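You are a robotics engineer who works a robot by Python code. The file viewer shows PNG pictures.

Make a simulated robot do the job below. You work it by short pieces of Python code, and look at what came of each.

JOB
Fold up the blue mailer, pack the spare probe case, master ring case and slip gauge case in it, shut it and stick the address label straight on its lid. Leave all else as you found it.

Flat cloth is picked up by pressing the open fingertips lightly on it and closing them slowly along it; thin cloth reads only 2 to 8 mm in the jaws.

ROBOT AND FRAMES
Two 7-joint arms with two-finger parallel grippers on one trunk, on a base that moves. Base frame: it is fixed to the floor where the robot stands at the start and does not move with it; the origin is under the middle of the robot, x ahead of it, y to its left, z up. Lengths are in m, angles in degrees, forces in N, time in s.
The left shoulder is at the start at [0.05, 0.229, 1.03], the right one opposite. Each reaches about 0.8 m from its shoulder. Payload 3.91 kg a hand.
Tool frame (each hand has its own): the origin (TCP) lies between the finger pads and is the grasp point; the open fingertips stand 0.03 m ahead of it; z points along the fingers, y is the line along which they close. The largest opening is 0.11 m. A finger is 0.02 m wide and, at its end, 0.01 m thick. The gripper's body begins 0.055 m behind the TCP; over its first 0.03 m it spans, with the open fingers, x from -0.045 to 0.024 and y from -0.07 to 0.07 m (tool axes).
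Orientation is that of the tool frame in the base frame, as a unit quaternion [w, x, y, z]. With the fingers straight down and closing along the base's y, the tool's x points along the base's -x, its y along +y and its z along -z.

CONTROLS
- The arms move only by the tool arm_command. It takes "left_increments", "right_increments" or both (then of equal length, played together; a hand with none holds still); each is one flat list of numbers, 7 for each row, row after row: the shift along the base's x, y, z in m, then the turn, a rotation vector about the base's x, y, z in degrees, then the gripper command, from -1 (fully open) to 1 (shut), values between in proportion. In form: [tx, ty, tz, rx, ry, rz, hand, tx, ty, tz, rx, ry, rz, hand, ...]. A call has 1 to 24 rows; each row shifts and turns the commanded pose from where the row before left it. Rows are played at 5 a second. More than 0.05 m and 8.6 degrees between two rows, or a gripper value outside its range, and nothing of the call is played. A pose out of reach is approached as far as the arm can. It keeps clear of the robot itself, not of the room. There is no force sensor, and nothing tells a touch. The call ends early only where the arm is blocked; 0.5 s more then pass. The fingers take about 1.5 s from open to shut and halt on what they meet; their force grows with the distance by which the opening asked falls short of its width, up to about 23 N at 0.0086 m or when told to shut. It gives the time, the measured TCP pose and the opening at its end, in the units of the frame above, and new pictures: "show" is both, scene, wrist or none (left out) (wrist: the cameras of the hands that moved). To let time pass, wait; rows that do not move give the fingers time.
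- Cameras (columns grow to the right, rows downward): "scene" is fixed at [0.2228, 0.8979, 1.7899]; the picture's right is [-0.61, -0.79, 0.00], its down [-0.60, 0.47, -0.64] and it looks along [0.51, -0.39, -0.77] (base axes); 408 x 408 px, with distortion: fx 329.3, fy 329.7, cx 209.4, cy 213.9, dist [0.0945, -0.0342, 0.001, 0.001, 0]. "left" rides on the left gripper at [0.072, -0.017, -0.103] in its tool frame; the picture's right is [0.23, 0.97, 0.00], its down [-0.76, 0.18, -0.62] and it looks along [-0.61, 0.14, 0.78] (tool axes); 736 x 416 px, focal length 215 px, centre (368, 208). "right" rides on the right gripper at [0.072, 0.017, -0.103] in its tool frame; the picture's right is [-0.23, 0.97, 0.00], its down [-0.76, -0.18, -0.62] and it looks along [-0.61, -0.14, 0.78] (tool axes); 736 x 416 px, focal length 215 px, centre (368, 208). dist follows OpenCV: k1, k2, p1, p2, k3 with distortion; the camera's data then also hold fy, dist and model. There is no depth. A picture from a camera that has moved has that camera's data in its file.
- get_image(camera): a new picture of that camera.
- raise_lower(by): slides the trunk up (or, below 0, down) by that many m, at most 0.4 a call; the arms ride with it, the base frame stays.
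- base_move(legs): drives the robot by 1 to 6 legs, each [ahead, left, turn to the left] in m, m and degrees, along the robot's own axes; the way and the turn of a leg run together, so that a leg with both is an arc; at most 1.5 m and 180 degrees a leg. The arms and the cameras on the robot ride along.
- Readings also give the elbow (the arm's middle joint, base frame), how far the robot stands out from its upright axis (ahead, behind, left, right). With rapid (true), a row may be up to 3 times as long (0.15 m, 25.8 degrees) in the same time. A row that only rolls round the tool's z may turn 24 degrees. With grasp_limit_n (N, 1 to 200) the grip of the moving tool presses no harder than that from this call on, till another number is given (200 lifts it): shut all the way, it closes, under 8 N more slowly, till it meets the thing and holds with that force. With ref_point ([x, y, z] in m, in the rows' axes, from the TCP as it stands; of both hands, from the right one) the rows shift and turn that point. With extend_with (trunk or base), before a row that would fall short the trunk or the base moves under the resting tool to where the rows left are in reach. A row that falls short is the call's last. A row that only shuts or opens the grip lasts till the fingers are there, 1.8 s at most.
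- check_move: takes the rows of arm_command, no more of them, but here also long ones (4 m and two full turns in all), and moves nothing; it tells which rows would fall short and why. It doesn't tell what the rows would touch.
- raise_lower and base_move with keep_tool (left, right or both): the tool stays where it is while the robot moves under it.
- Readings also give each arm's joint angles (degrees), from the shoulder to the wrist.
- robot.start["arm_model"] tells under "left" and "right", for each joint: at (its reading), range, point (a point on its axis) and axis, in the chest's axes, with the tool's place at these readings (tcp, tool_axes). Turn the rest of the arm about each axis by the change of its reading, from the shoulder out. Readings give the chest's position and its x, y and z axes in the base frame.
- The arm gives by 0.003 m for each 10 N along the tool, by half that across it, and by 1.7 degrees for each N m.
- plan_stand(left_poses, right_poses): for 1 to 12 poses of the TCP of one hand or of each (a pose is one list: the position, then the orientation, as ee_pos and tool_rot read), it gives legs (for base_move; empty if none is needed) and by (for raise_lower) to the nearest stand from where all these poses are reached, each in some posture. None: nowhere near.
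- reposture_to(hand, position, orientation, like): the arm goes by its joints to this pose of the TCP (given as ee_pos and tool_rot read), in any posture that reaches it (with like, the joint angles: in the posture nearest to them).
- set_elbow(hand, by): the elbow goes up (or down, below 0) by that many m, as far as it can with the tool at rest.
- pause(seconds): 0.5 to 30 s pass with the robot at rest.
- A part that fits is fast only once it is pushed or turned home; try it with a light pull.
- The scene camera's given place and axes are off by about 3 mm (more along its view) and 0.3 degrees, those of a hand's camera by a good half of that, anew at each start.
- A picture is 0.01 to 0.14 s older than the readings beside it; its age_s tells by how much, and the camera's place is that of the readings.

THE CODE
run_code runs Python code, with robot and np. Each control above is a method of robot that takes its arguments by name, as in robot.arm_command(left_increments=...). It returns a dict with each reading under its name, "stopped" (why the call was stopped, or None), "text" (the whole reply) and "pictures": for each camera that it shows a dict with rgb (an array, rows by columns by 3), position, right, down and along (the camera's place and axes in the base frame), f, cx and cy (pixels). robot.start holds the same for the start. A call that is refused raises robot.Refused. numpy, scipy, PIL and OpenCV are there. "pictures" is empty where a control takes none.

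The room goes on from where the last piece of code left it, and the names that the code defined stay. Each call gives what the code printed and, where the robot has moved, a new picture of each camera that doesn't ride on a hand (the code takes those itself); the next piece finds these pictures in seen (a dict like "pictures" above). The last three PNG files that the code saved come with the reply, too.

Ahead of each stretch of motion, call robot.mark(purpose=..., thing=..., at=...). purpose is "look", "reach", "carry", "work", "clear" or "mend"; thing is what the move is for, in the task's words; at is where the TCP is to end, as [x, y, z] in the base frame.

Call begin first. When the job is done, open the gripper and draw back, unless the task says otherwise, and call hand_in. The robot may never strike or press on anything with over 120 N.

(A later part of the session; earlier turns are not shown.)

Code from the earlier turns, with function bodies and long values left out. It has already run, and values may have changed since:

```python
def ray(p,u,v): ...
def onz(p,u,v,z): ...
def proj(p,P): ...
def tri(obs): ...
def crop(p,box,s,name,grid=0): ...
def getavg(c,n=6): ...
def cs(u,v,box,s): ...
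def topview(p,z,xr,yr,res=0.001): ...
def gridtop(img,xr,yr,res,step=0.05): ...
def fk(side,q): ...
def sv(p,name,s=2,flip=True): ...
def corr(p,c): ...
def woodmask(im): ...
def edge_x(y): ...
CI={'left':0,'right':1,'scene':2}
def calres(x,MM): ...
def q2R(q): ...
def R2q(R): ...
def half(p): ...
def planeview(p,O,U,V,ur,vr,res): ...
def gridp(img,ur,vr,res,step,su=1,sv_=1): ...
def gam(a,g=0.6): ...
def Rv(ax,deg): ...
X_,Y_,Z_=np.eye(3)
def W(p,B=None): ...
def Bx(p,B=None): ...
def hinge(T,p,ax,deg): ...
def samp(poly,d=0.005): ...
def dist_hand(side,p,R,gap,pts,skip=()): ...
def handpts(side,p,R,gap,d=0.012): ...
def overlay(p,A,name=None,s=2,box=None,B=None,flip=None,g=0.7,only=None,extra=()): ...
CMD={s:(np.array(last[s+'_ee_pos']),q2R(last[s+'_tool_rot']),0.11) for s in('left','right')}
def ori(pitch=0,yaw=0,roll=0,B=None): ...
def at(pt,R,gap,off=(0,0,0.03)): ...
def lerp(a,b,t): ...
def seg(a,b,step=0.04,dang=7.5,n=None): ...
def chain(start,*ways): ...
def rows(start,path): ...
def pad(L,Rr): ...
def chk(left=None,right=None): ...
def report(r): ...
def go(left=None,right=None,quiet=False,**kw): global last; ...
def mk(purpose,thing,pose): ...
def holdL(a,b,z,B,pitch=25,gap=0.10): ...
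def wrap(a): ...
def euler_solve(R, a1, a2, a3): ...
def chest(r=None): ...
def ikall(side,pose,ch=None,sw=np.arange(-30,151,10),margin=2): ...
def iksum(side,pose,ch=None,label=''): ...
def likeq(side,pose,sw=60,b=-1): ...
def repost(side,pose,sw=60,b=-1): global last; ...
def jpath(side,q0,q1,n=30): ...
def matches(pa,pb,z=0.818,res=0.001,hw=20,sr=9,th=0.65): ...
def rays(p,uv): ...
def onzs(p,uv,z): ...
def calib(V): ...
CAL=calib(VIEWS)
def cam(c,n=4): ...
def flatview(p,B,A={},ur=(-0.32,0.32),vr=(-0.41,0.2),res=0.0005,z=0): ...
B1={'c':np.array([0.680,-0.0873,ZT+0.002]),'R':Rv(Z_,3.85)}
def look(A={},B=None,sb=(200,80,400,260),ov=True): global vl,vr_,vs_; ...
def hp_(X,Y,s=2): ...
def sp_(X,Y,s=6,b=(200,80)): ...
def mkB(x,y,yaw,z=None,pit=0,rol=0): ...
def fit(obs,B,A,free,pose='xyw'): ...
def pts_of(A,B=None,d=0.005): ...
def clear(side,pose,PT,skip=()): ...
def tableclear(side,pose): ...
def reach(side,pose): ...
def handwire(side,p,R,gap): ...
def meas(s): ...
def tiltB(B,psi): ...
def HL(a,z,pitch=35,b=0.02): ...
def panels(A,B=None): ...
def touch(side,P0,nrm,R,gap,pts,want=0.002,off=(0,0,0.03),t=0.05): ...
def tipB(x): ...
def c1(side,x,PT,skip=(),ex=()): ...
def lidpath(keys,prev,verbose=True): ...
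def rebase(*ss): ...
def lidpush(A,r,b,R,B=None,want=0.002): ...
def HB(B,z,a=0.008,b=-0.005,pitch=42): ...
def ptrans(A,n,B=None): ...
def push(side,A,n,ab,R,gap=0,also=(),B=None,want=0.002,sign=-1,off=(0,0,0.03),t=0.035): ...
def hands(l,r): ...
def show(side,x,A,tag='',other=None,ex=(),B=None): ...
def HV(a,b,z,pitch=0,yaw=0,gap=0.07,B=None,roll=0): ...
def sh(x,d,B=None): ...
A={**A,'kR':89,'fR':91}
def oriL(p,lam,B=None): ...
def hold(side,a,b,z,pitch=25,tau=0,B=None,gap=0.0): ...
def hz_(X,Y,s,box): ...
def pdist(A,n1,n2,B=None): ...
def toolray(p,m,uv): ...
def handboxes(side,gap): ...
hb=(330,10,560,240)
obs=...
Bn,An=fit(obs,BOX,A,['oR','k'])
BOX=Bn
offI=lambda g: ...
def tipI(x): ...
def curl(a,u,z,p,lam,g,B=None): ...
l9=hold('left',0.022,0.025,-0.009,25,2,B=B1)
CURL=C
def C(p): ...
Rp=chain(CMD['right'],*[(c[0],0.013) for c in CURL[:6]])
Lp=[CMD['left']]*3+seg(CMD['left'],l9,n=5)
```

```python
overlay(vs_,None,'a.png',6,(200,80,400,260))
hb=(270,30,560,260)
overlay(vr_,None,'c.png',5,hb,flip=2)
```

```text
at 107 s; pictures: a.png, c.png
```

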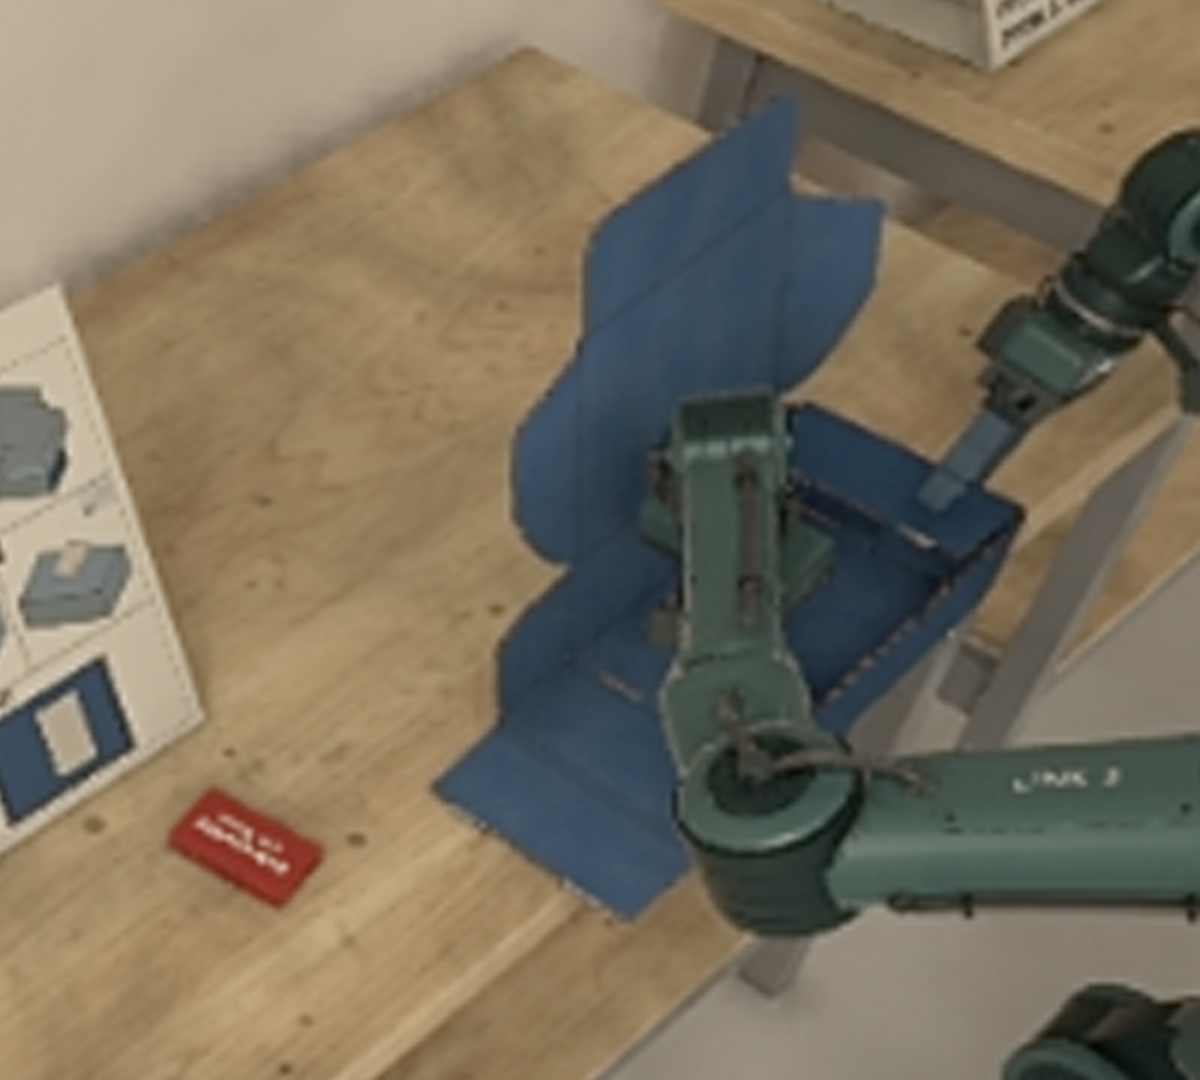

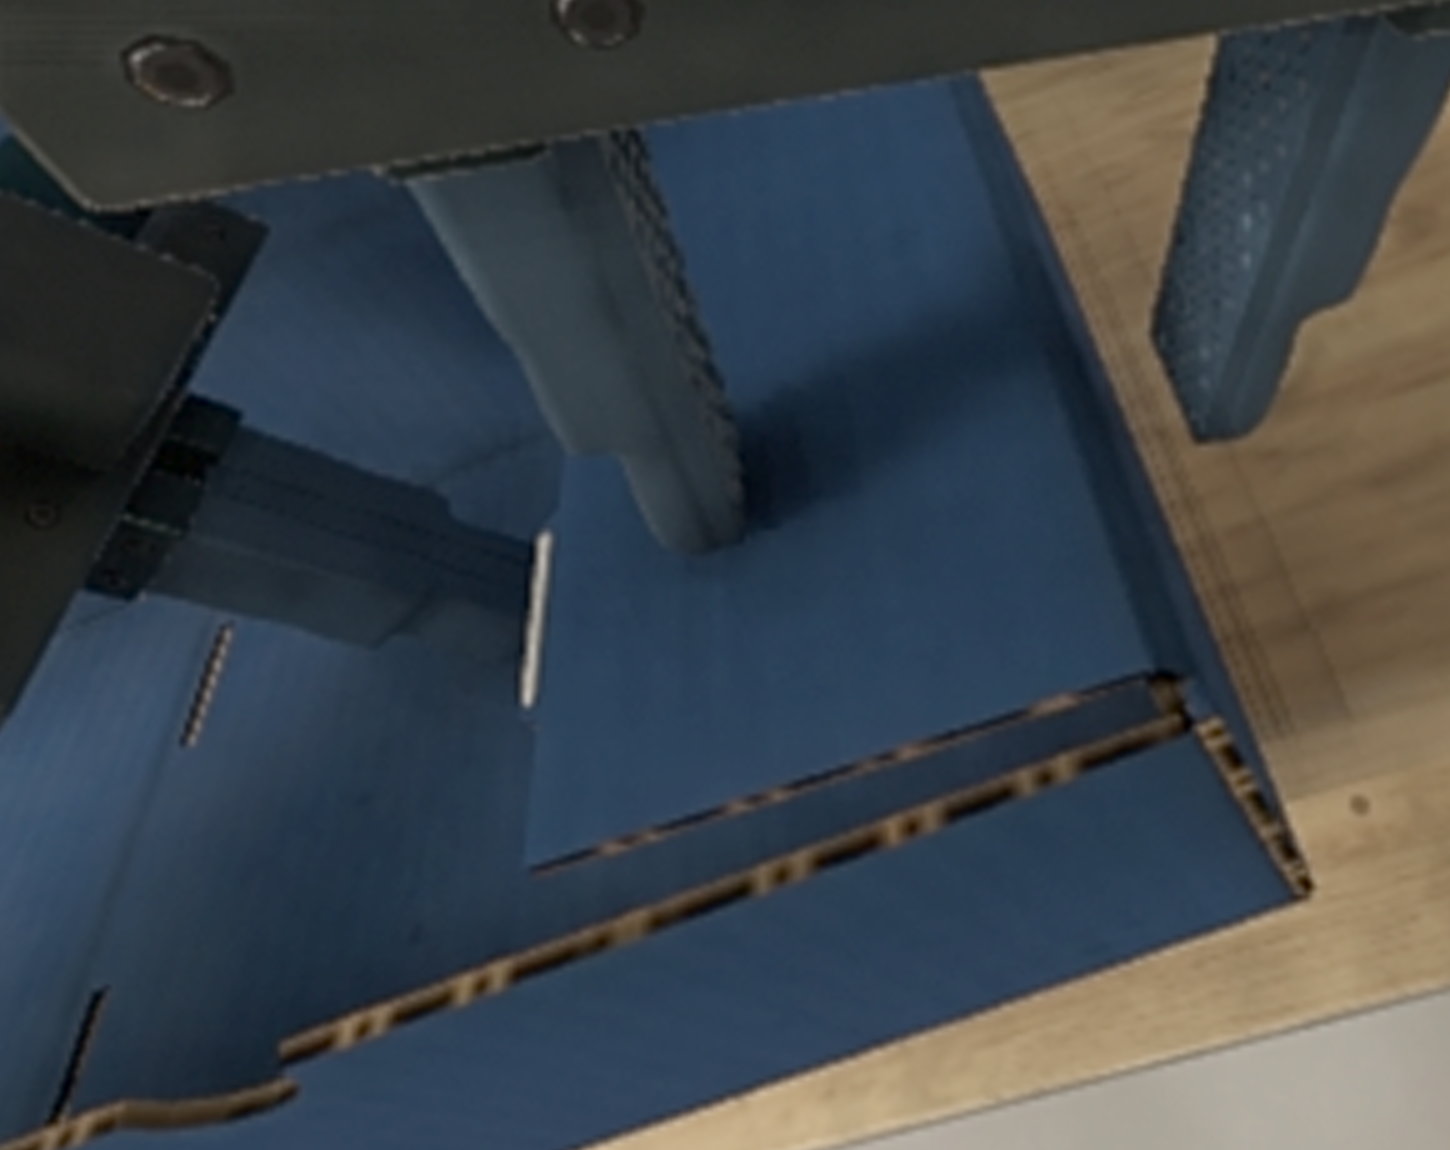

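```python
obs=[(vs_,'iL',2,sp_(430,790)),(vs_,'iL',3,sp_(628,922)),(vs_,'dR',4,sp_(886,203)),(vs_,'iR',3,sp_(960,560)),
 (vr_,'base',0,hz_(1303,888,5,hb)),(vr_,'oR',3,hz_(1207,722,5,hb)),(vr_,'iR',3,hz_(530,875,5,hb)),(vr_,'iR',0,hz_(1152,678,5,hb)),
 (vr_,'base',(0,1),hz_(972,78,5,hb)),(vr_,'base',(0,3),hz_(600,1140,5,hb))]
Bn,An=fit(obs,BOX,A,['oR','k','sR','iR'])
BOX=Bn;A.update({k:An[k] for k in['oR','k','sR','iR']})
print(tipI(meas('right')),tipI(CMD['right']))
overlay(vr_,A,'c.png',5,hb,flip=2)
```

```text
{'x': 0.6857, 'y': -0.0826, 'w': 7.0299, 'oR': 89.553, 'k': 79.0415, 'sR': 35.9567, 'iR': 53.9479} res [0.6, 0.8, 0.4, 0.5, 2.9, 0.4, 0.4, 2.3, 1.0, 1.6]
L(a -0.036 u 0.045 z 0.083) R(u -0.011 z 0.063) L(a -0.036 u 0.046 z 0.079) R(u -0.010 z 0.059)
at 107 s; pictures: c.png
```

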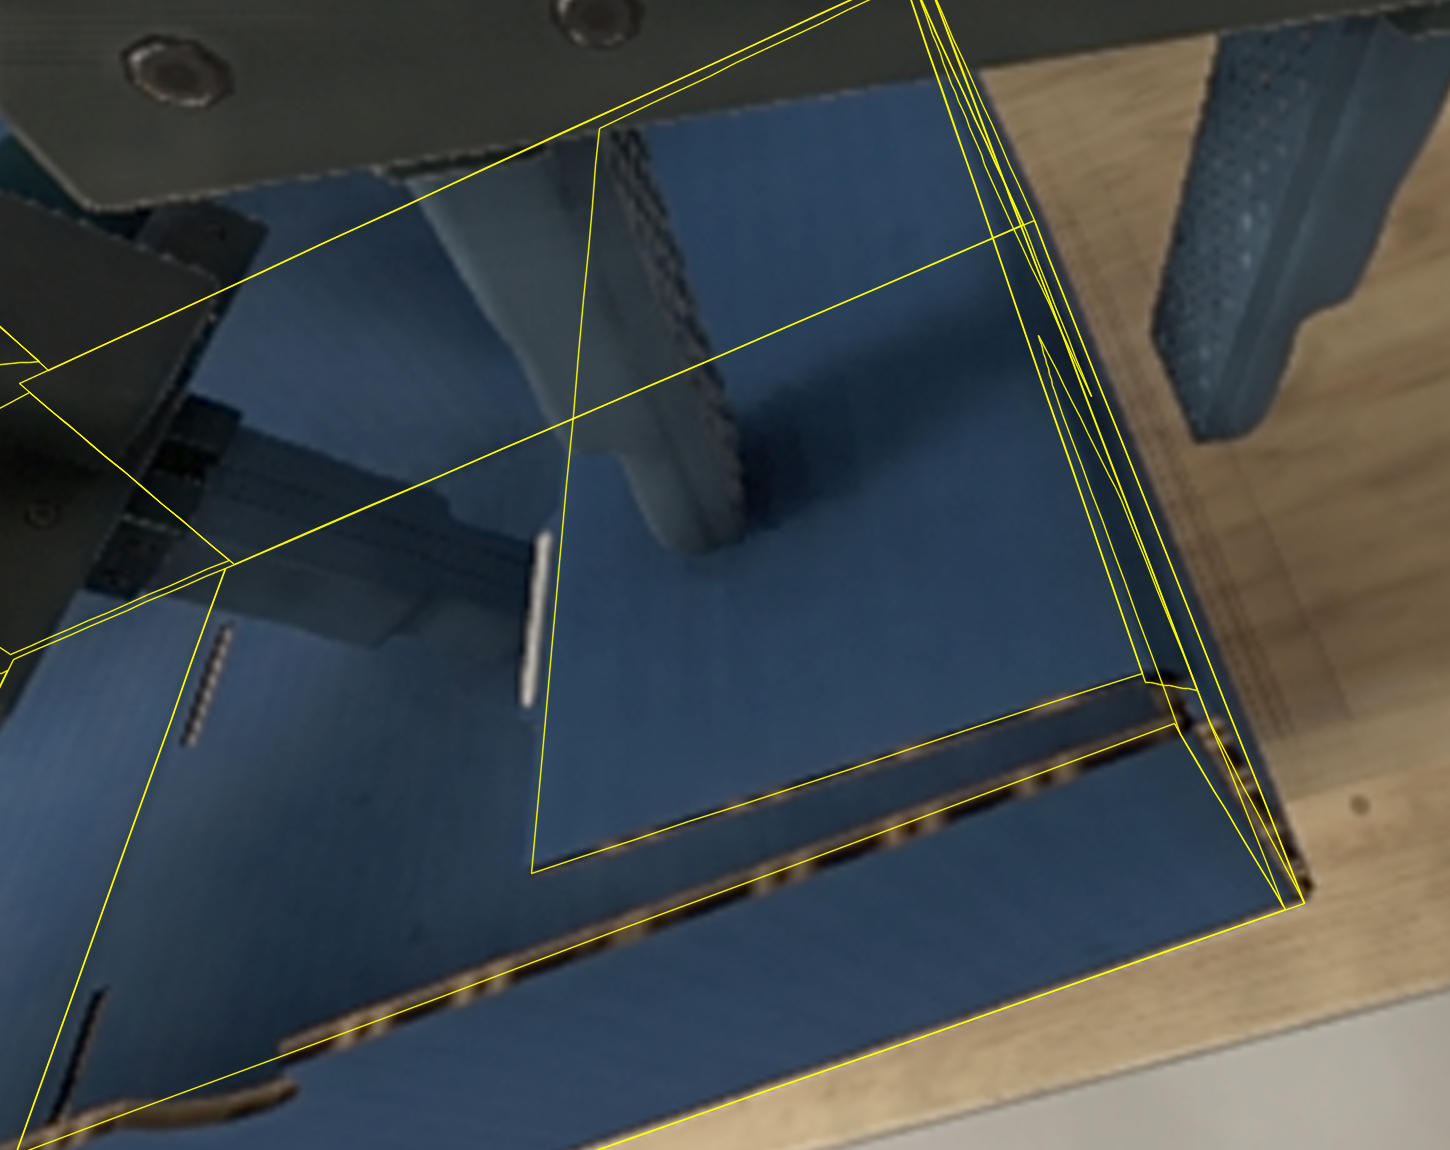

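```python
D=[curl(-0.036,0.048,0.0625,8,10,.053),curl(-0.036,0.043,0.046,6,3,.047),curl(-0.036,0.0345,0.032,4,0,.0385),curl(-0.036,0.024,0.023,3,0,.027),curl(-0.036,0.016,0.018,2,0,.0185),curl(-0.036,0.009,0.016,2,0,.0105)]
for x in D: show('right',x,A,tipI(x),ex=('iR','sR'))
Rp=chain(CMD['right'],*[(x,0.009) for x in D]);Rp+=[(D[-1][0],D[-1][1],0.0)]
chk(right=Rp)
mk('work','blue mailer: lock the right side wall',Rp[-1])
go(right=Rp);A.update(oR=90,sR=90,iR=90,k=84)
print(tipI(meas('right')))
look(A,BOX)
```

```text
L(a -0.036 u 0.048 z 0.062) R(u -0.004 z 0.053) [-0.036 -0.104  0.058] g0.053 | fing oR:tip- 4 | body iR:body 56 | rch 0.35 tbl 0.052 hand 0.078
L(a -0.036 u 0.043 z 0.046) R(u -0.004 z 0.044) [-0.036 -0.106  0.045] g0.047 | fing oR:tip- 4 | body iR:body 46 | rch 0.37 tbl 0.044 hand 0.071
L(a -0.036 u 0.035 z 0.032) R(u -0.004 z 0.032) [-0.036 -0.111  0.032] g0.038 | fing oR:fin- 3 | body iR:body 34 | rch 0.38 tbl 0.033 hand 0.063
L(a -0.036 u 0.024 z 0.023) R(u -0.003 z 0.023) [-0.036 -0.116  0.023] g0.027 | fing oR:fin- 2 | body iR:body 26 | rch 0.38 tbl 0.024 hand 0.064
L(a -0.036 u 0.016 z 0.018) R(u -0.003 z 0.018) [-0.036 -0.119  0.018] g0.018 | fing oR:fin- 2 | body iR:body 21 | rch 0.39 tbl 0.020 hand 0.067
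L(a -0.036 u 0.009 z 0.016) R(u -0.002 z 0.016) [-0.036 -0.122  0.016] g0.011 | fing oR:fin- 1 | body iR:body 20 | rch 0.39 tbl 0.018 hand 0.069
every row is in reach
t: 108.9
left_ee_pos: [0.7064, -0.0566, 0.8539]
left_tool_rot: [0.154, 0.663, 0.716, -0.154]
left_finger_gap: 0.0001
left_joint angles: [59.0, 24.7, -73.6, 85.5, 78.3, -70.6, -39.3]
left_elbow: [0.4932, 0.2409, 1.0376]
right_ee_pos: [0.665, -0.1956, 0.9185]
right_tool_rot: [0.039, -0.062, 0.997, 0.034]
right_finger_gap: 0.0594
right_joint angles: [46.6, 29.7, -52.3, 113.1, 55.7, -108.0, 63.7]
right_elbow: [0.5455, -0.468, 1.0011]
right joints allow a turn about the tool's z of: [110.0, -250.0]
trunk travel left (down, up): [-0.402, 0.101]
robot x, y, heading: [0.2438, -0.139, 7.4]
stands out: [0.533, 0.295, 0.41, 0.439]
chest position: [0.2393, -0.1388, 1.1807]
chest axes: [[0.9909, 0.1346, 0.001], [-0.1346, 0.9909, -0.0004], [-0.001, 0.0003, 1.0]]
stopped in row 8 (right hand): the arm was blocked; the commanded pose is now the measured one
left [ 0.7064 -0.0566  0.8539] err mm [5.3 0.6 8.2] deg [-0.1 -1.1  0.3] gap 0.0001 q [59.0, 24.7, -73.6, 85.5, 78.3, -70.6, -39.3] elb [0.4932, 0.2409, 1.0376]
right [ 0.665  -0.1956  0.9185] err mm [ 1.1 12.9 49.2] deg [ 3.9 -2.2  0.2] gap 0.0594 q [46.6, 29.7, -52.3, 113.1, 55.7, -108.0, 63.7] elb [0.5455, -0.468, 1.0011]
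t 108.9 chest [0.2393, -0.1388, 1.1807] stopped stopped in row 8 (right hand): the arm was blocked; the commanded pose is now the measured one
L(a -0.032 u 0.048 z 0.067) R(u -0.011 z 0.063)
at 109 s; pictures: scene, a.png, b.png, c.png
```

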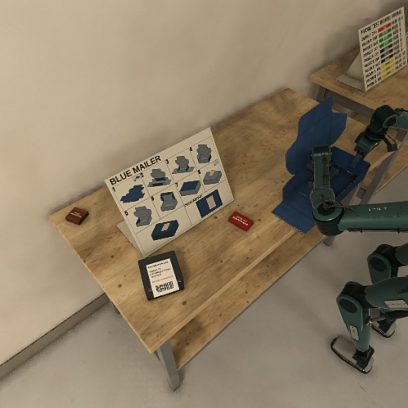

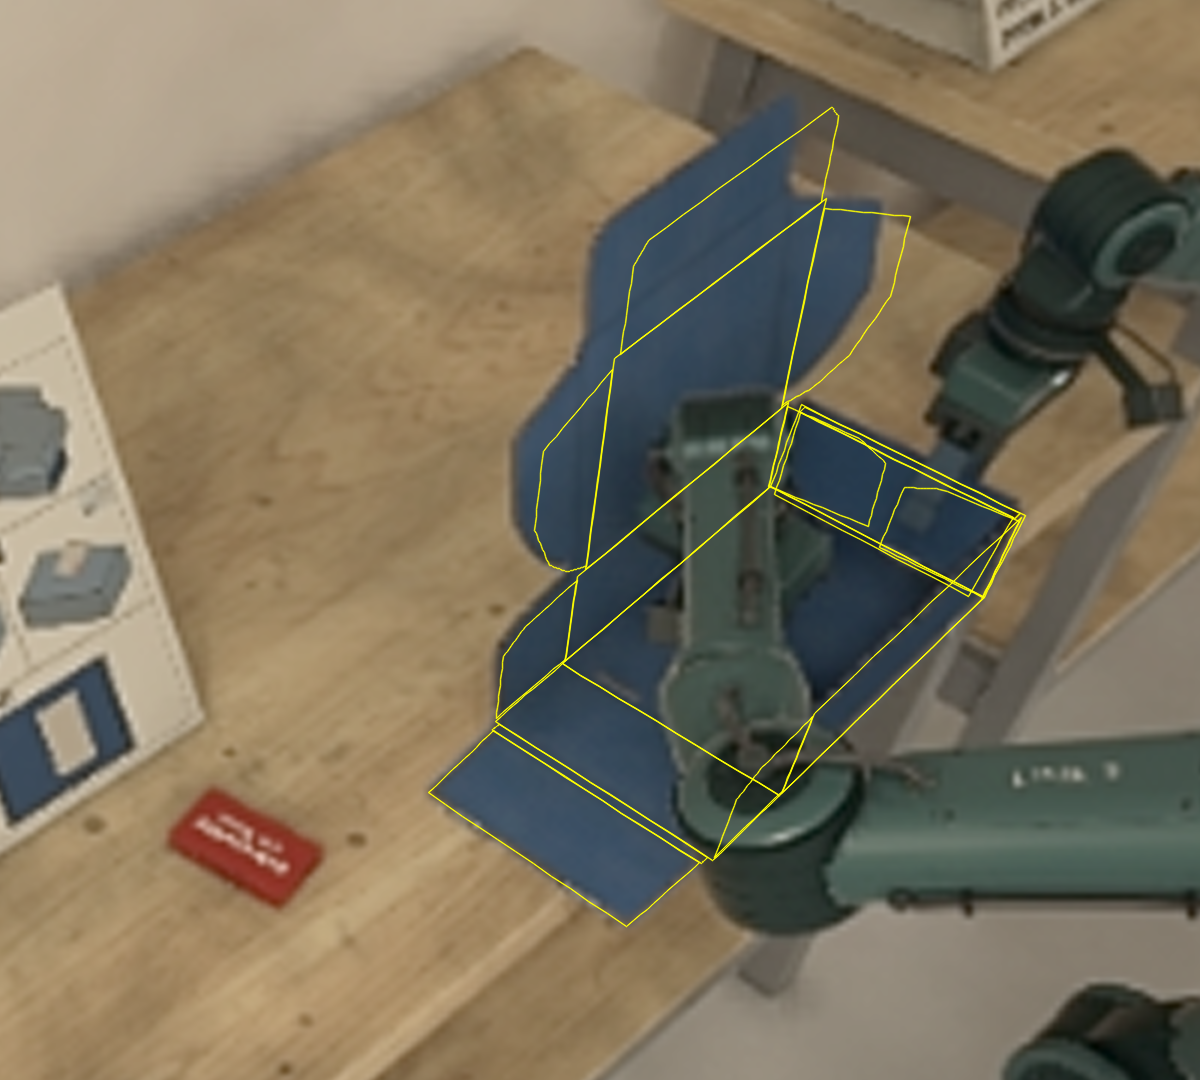

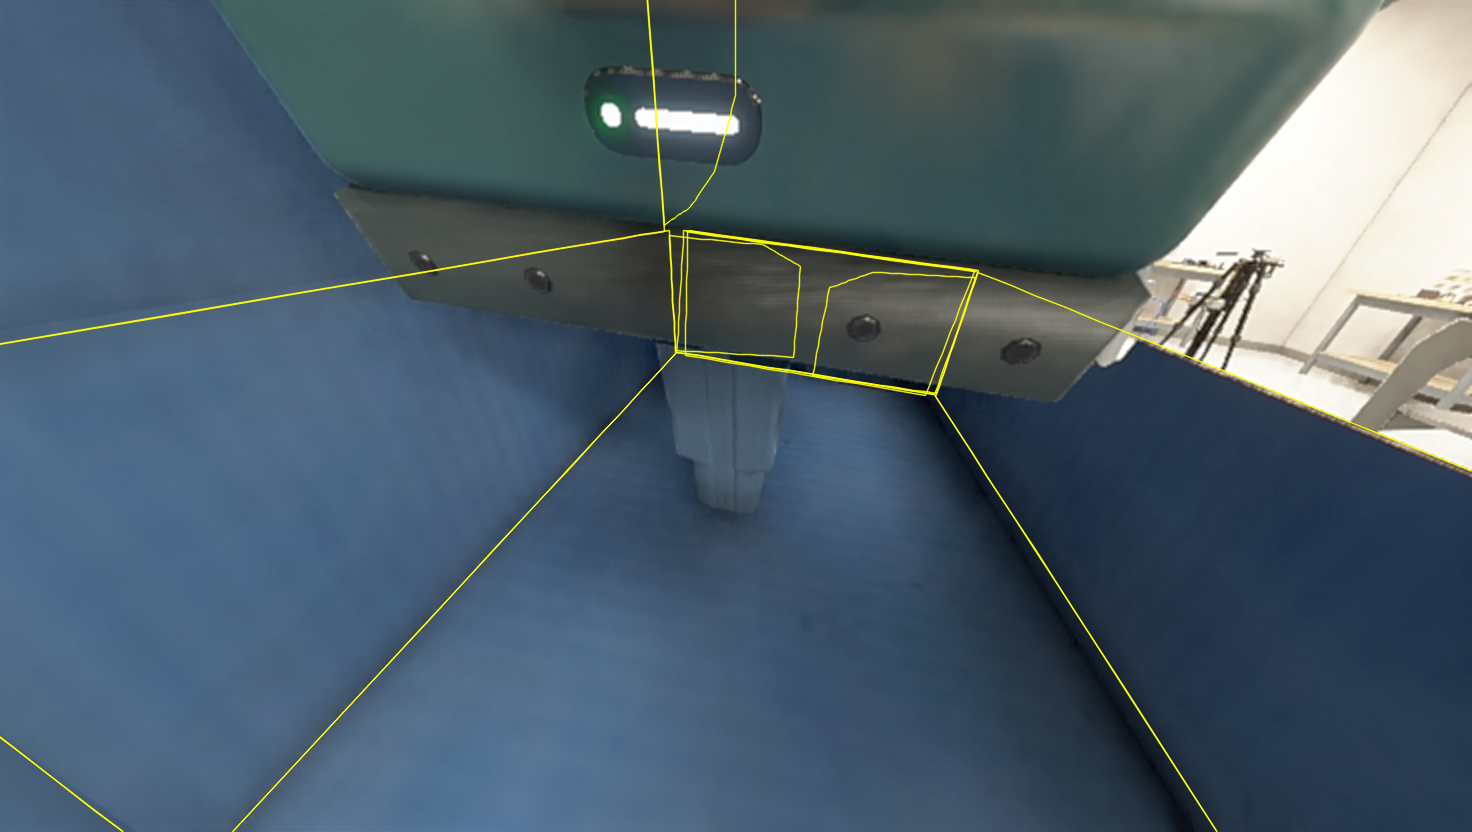

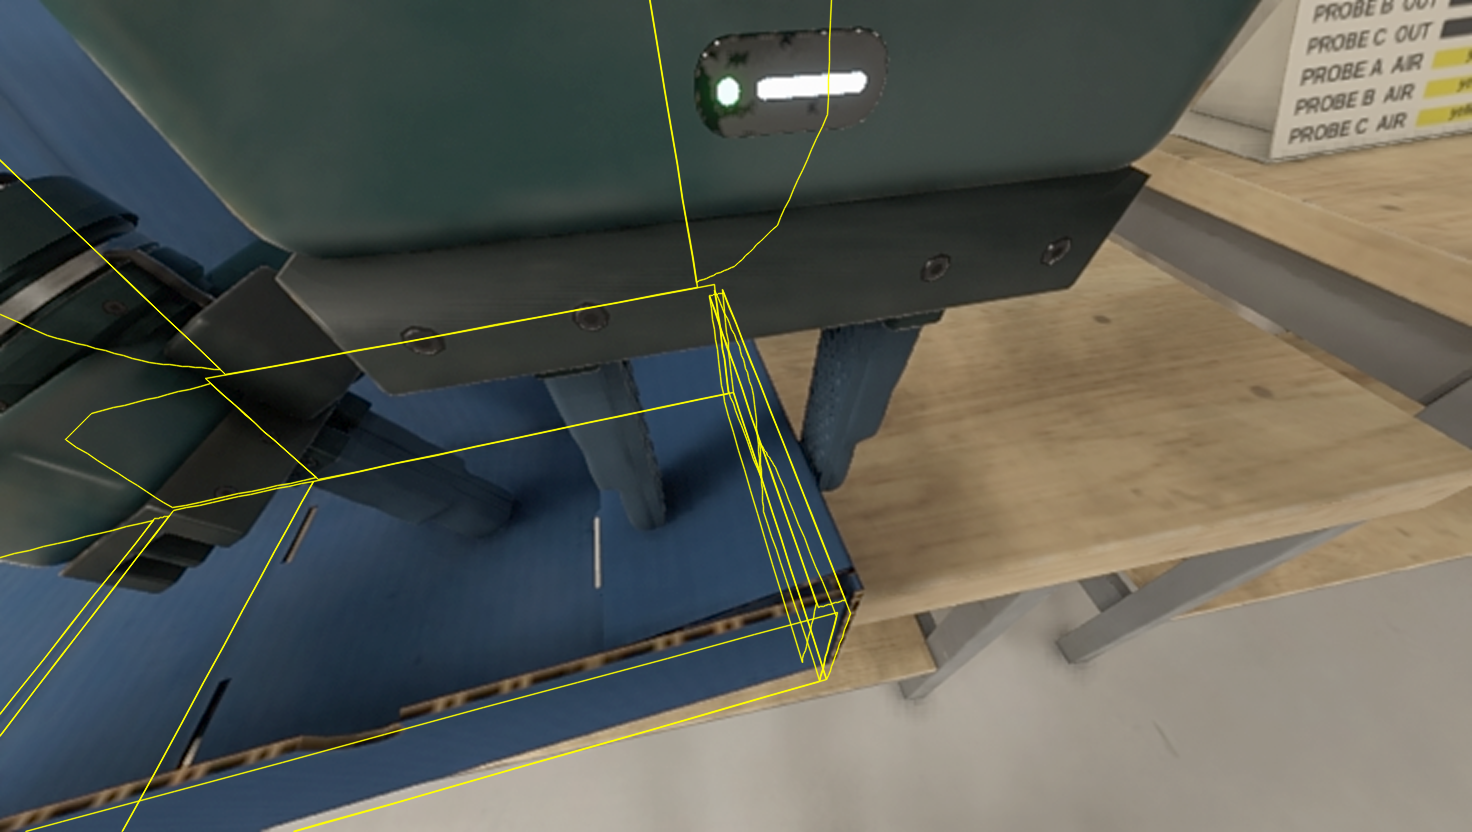

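```python
r=robot.get_image(camera='right');print({k:v for k,v in r.items() if k not in('pictures','text')});print(r['text'])
overlay(vs_,None,'a.png',12,(310,125,390,195),g=0.55)
hb=(280,50,460,260)
overlay(vr_,None,'c.png',6,hb,flip=2,g=0.5)
overlay(vl,None,'b.png',7,(240,180,420,270),flip=2,g=0.5)
```

```text
{'stopped': None, 'taken': ''}
taken
at 109 s; pictures: a.png, c.png, b.png
```

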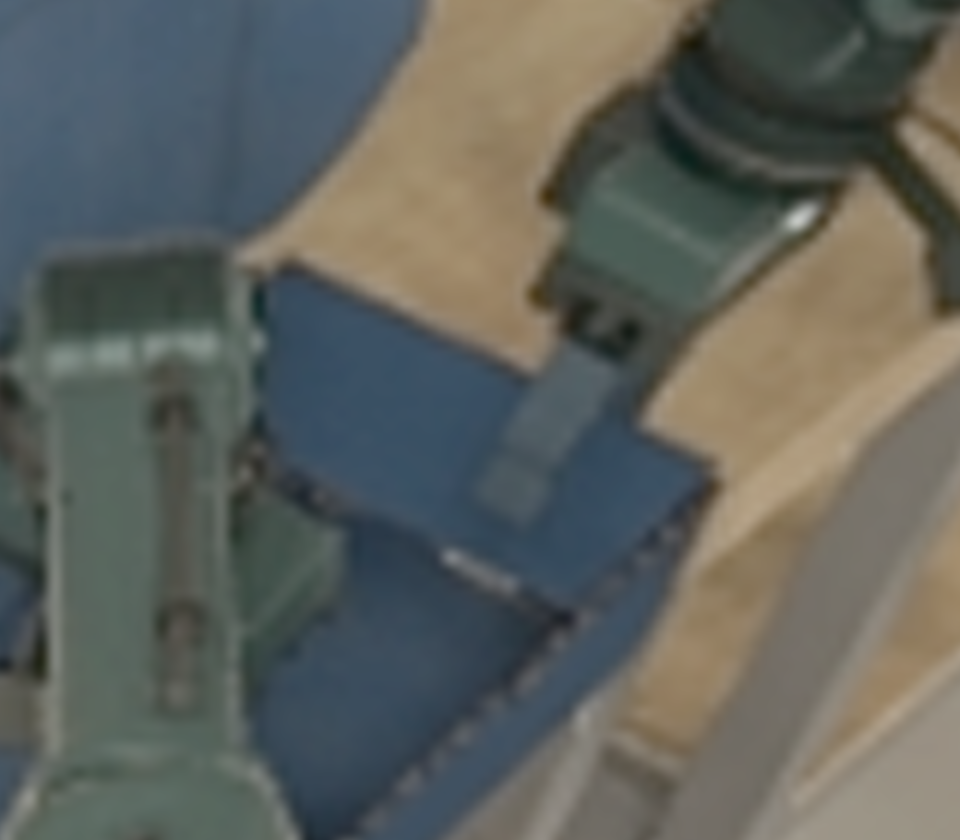

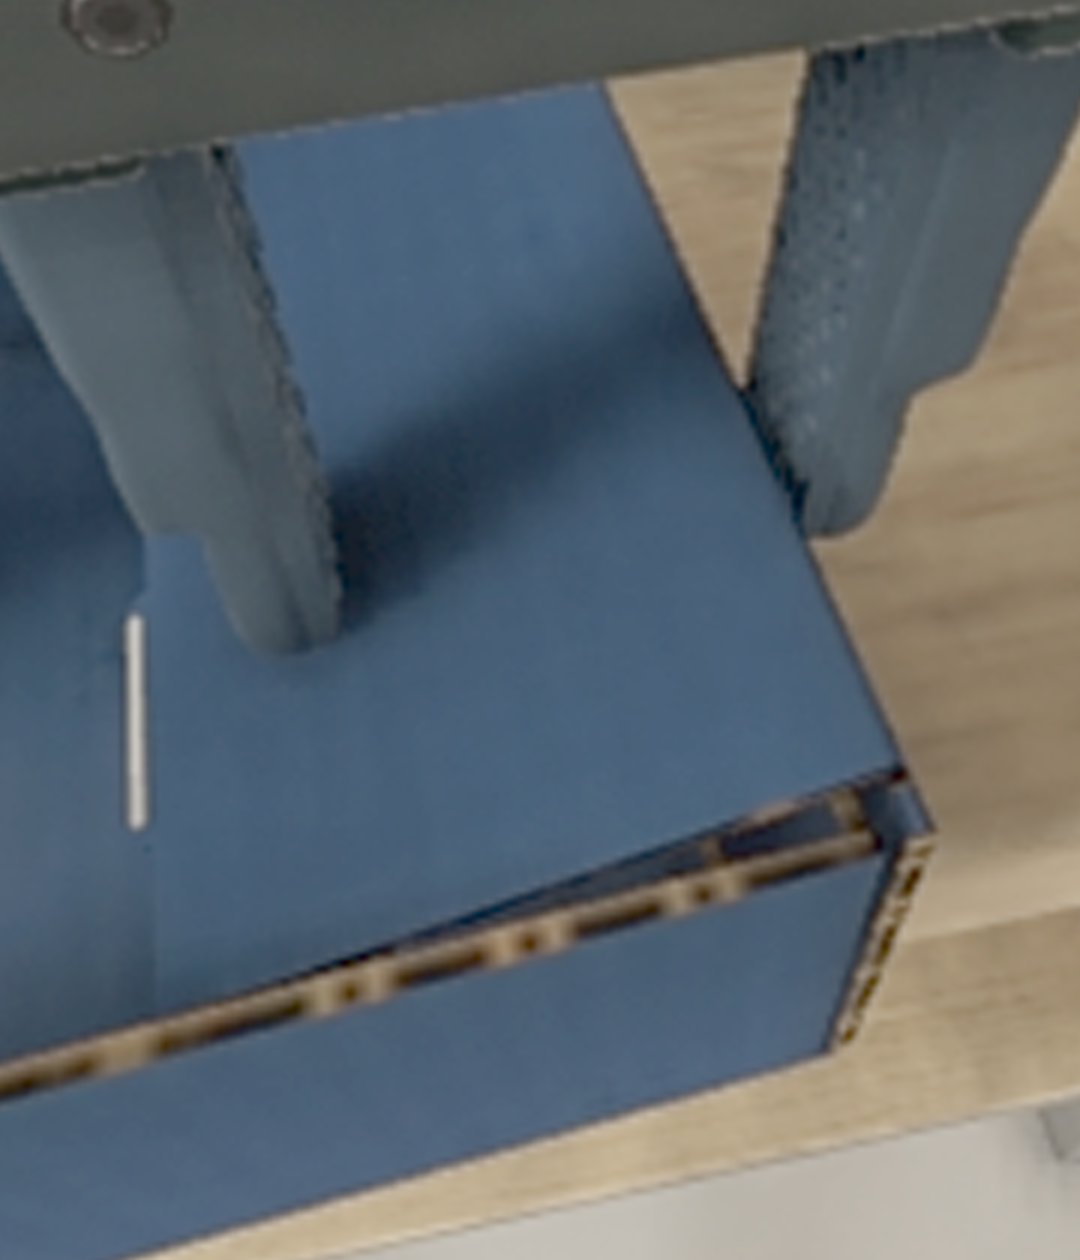

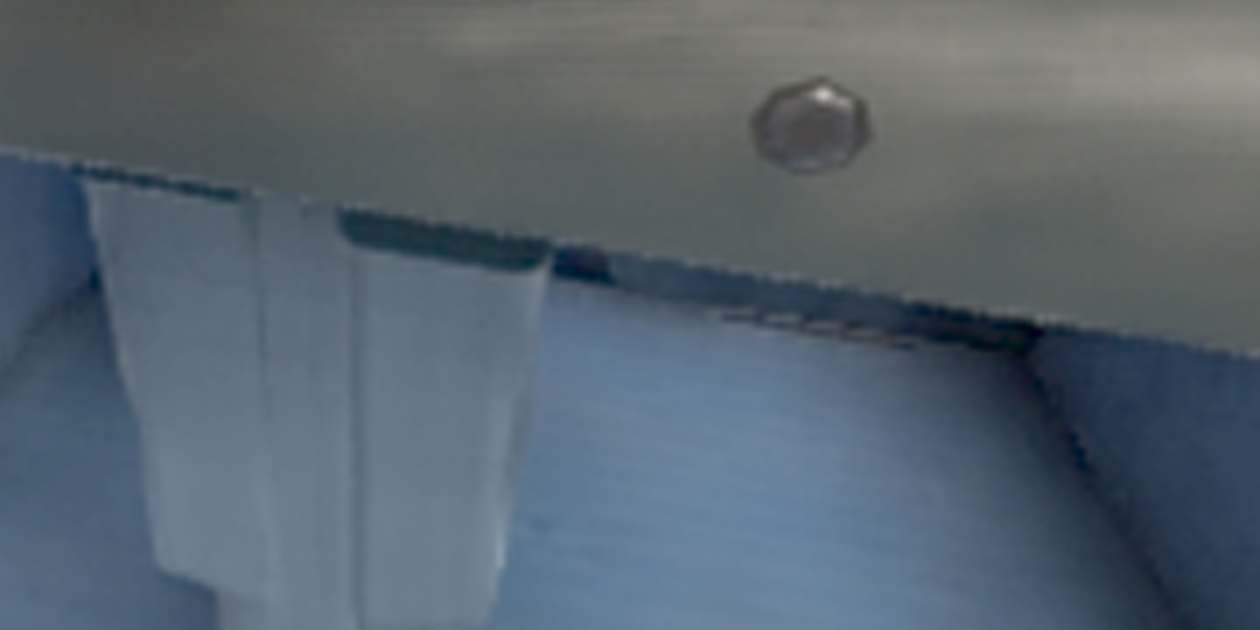

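```python
rebase('right');CMD['right']=(CMD['right'][0],CMD['right'][1],0.03)
A.update(k=79,oR=88,sR=25,iR=80)
obs=[(vs_,'iL',2,sp_(435,793)),(vs_,'iL',3,sp_(634,924)),(vs_,'dR',4,sp_(882,202)),(vs_,'iR',3,sp_(568,615,12,(310,125))),
 (vr_,'base',0,hz_(838,1046,6,hb)),(vr_,'oR',3,hz_(922,842,6,hb)),(vr_,'iR',0,hz_(905,772,6,hb)),(vr_,'iR',(2,3),hz_(150,900,6,hb)),(vr_,'iR',(0,3),hz_(600,877,6,hb)),
 (vr_,'base',(0,3),hz_(110,1252,6,hb)),(vr_,'base',(0,3),hp_(270,826)),(vl,'base',(1,2),hp_(225,815))]
Bn,An=fit(obs,BOX,A,['oR','k','sR','iR'])
BOX=Bn;A.update({k:An[k] for k in['oR','k','sR','iR']})
def earpinch(k,back=0.0,gap=0.0,p=45,ab=(0.0825+0.028,0.150)):
    Rp,tp=ptrans({**A,'k':k},'kL');R=BOX['R']@Rv(Y_,90-k)@BOX['R'].T@ori(p,-90,0)
    return at(Rp@[ab[0],ab[1],0]+tp-back*R[:,2],R,gap)
e0=hold('left',0.025,0.04,0.03,28,2)
e1=hold('left',0.03,0.15,0.075,38,4,gap=0.02)
e2=hold('left',0.062,0.212,0.085,44,8,gap=0.032)
e3=earpinch(A['k'],0.072,0.032);e4=earpinch(A['k'],0,0.03)
Lp=chain(CMD['left'],e0,e1,e2,e3,(e4,0.025))
for x in Lp: show('left',x,A)
show('left',earpinch(90),{**A,'k':90})
chk(left=Lp+[earpinch(90)])
look(A,BOX)
```

```text
{'x': 0.6897, 'y': -0.0855, 'w': 7.2902, 'oR': 89.4924, 'k': 79.1897, 'sR': 10.9985, 'iR': 94.9739} res [1.5, 1.3, 0.1, 1.4, 2.1, 0.4, 1.6, 0.5, 2.3, 2.7, 0.1, 0.1]
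 [0.019 0.023 0.015] g0.000 | fing base:tip+ 10 | body lid:body 14 | rch 0.47 tbl 0.012 hand 0.083
 [0.025 0.031 0.035] g0.000 | fing base:tip+ 30 | body lid:body 14 | rch 0.47 tbl 0.032 hand 0.085
 [0.026 0.059 0.046] g0.005 | fing base:tip+ 41 | body dL:body 14 | rch 0.46 tbl 0.043 hand 0.114
 [0.028 0.087 0.058] g0.010 | fing k:fin+ 48 | body dL:body 14 | rch 0.46 tbl 0.054 hand 0.146
 [0.029 0.114 0.069] g0.015 | fing dL:fin+ 46 | body dL:body 15 | rch 0.46 tbl 0.065 hand 0.178
 [0.03  0.142 0.081] g0.020 | fing dL:fin+ 45 | body dL:body 18 | rch 0.46 tbl 0.076 hand 0.198
 [0.047 0.173 0.086] g0.026 | fing kL:tip+ 29 | body dL:body 32 | rch 0.49 tbl 0.080 hand 0.228
 [0.063 0.205 0.092] g0.032 | fing kL:tip+ 30 | body dL:bodb 53 | rch 0.52 tbl 0.083 hand 0.259
 [0.097 0.201 0.078] g0.032 | fing kL:tip+ 24 | body dL:bodb 50 | rch 0.56 tbl 0.068 hand 0.269
 [0.094 0.184 0.061] g0.031 | fing kL:tip+ 16 | body dL:bodb 32 | rch 0.56 tbl 0.051 hand 0.257
 [0.091 0.167 0.044] g0.031 | fing kL:tip+ 15 | body dL:bodb 17 | rch 0.56 tbl 0.034 hand 0.248
 [0.088 0.15  0.028] g0.030 | fing kL:fin+ 15 | body dL:bodb 10 | rch 0.56 tbl 0.018 hand 0.240
 [0.082 0.15  0.028] g0.000 | fing kL:fin+ -0 | body dL:bodb 10 | rch 0.52 tbl 0.023 hand 0.241
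every row is in reach
at 109 s; pictures: scene, a.png, b.png, c.png
```

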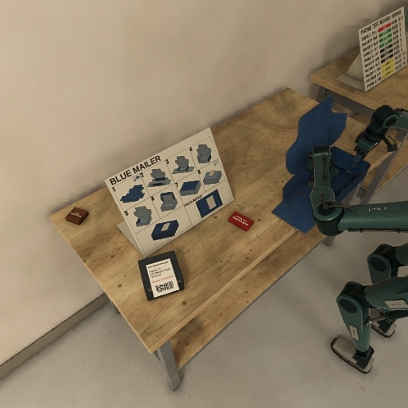

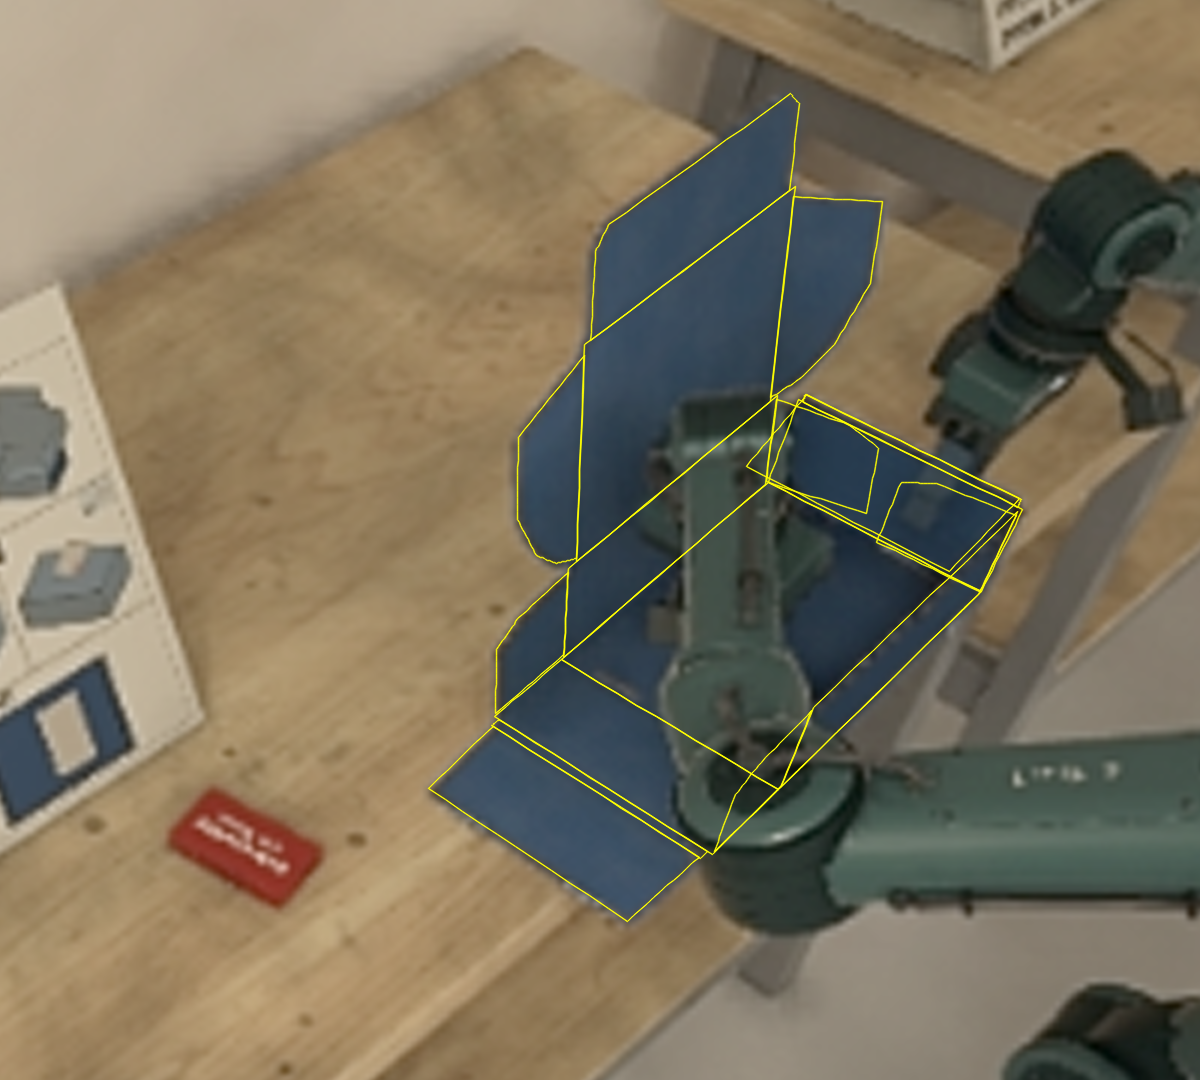

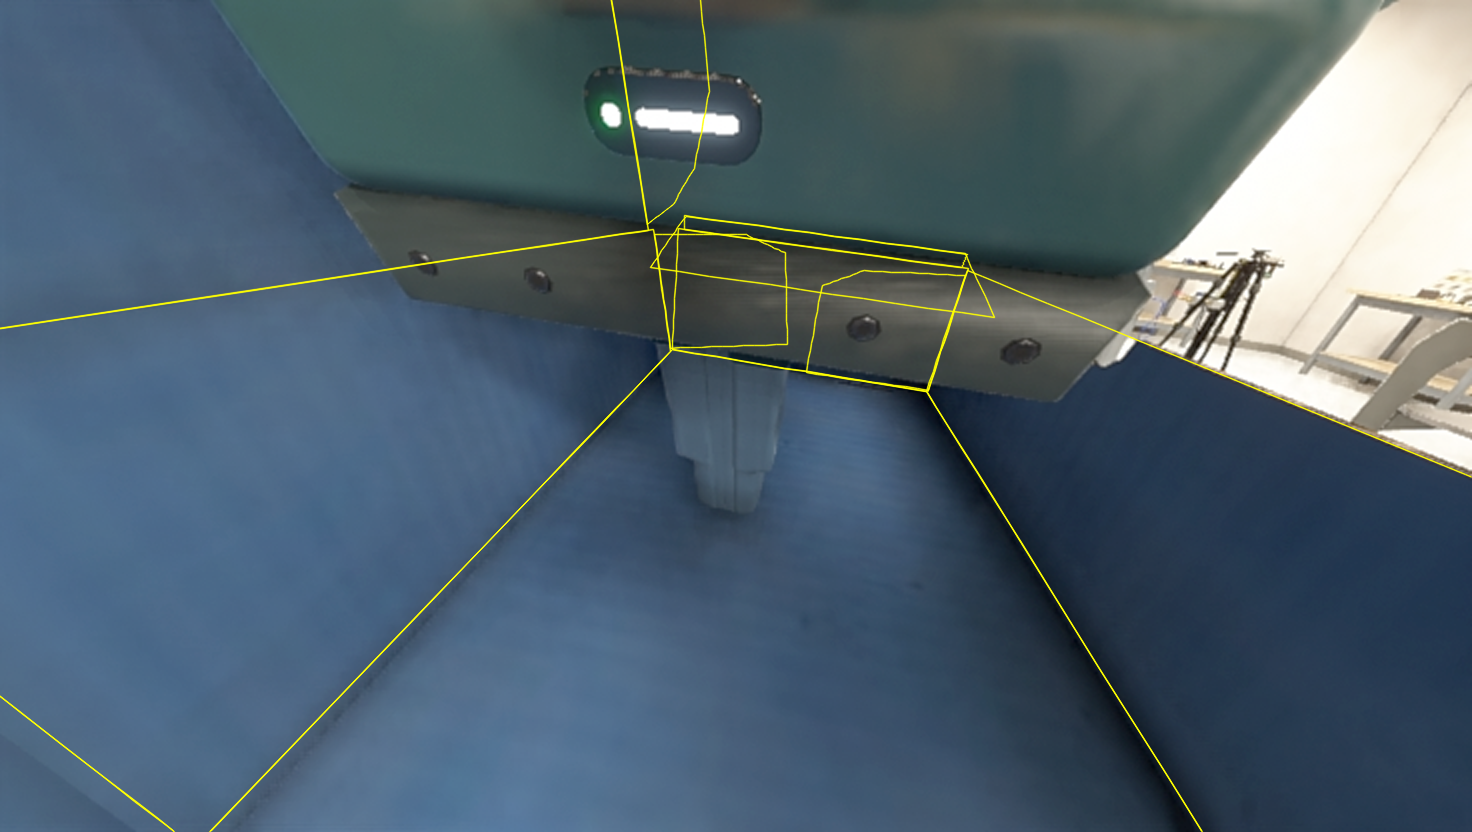

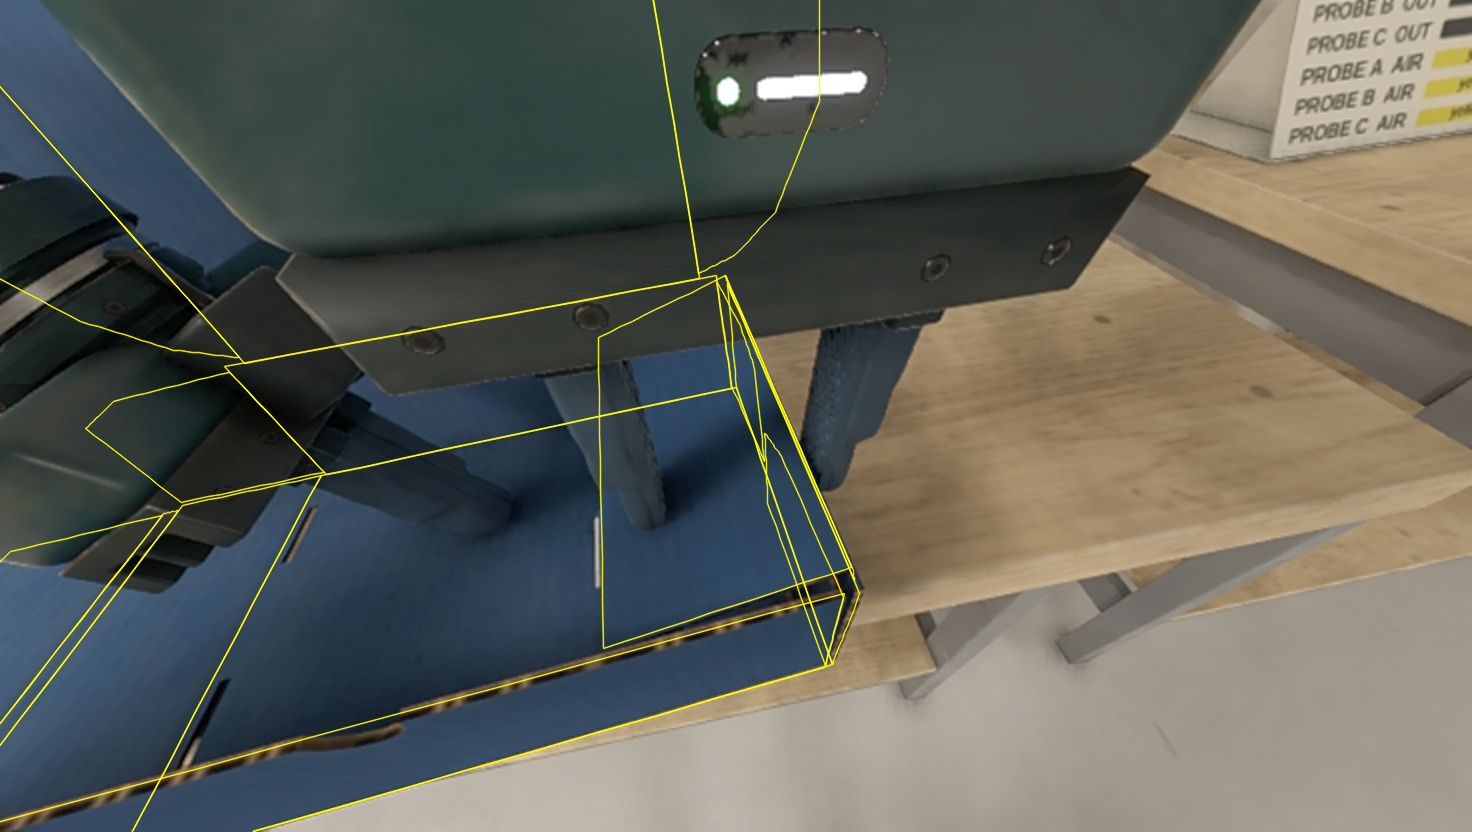

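```python
mk('mend','blue mailer: take the back wall by its left ear to stand it upright',e4)
Lp=chain(CMD['left'],e0,e1,e2,e3)
go(left=Lp)
print(tipI(meas('right')))
look(A,BOX)
```

```text
left [0.768  0.148  0.9282] err mm [6.1 0.3 6.6] deg [-0.3 -0.6  0.6] gap 0.0322 q [62.1, 35.2, -55.9, 53.9, 108.3, -88.4, -74.5] elb [0.4732, 0.291, 1.0696]
right [ 0.6645 -0.1943  0.9179] err mm [-0.5  1.3 -0.6] deg [-0.8 -0.3  0.1] gap 0.0461 q [46.4, 29.5, -53.1, 113.1, 54.6, -108.0, 63.9] elb [0.5467, -0.4676, 0.997]
t 111.5 chest [0.2418, -0.1377, 1.1835] stopped None
L(a -0.036 u 0.046 z 0.066) R(u -0.000 z 0.064)
at 112 s; pictures: scene, a.png, b.png, c.png
```

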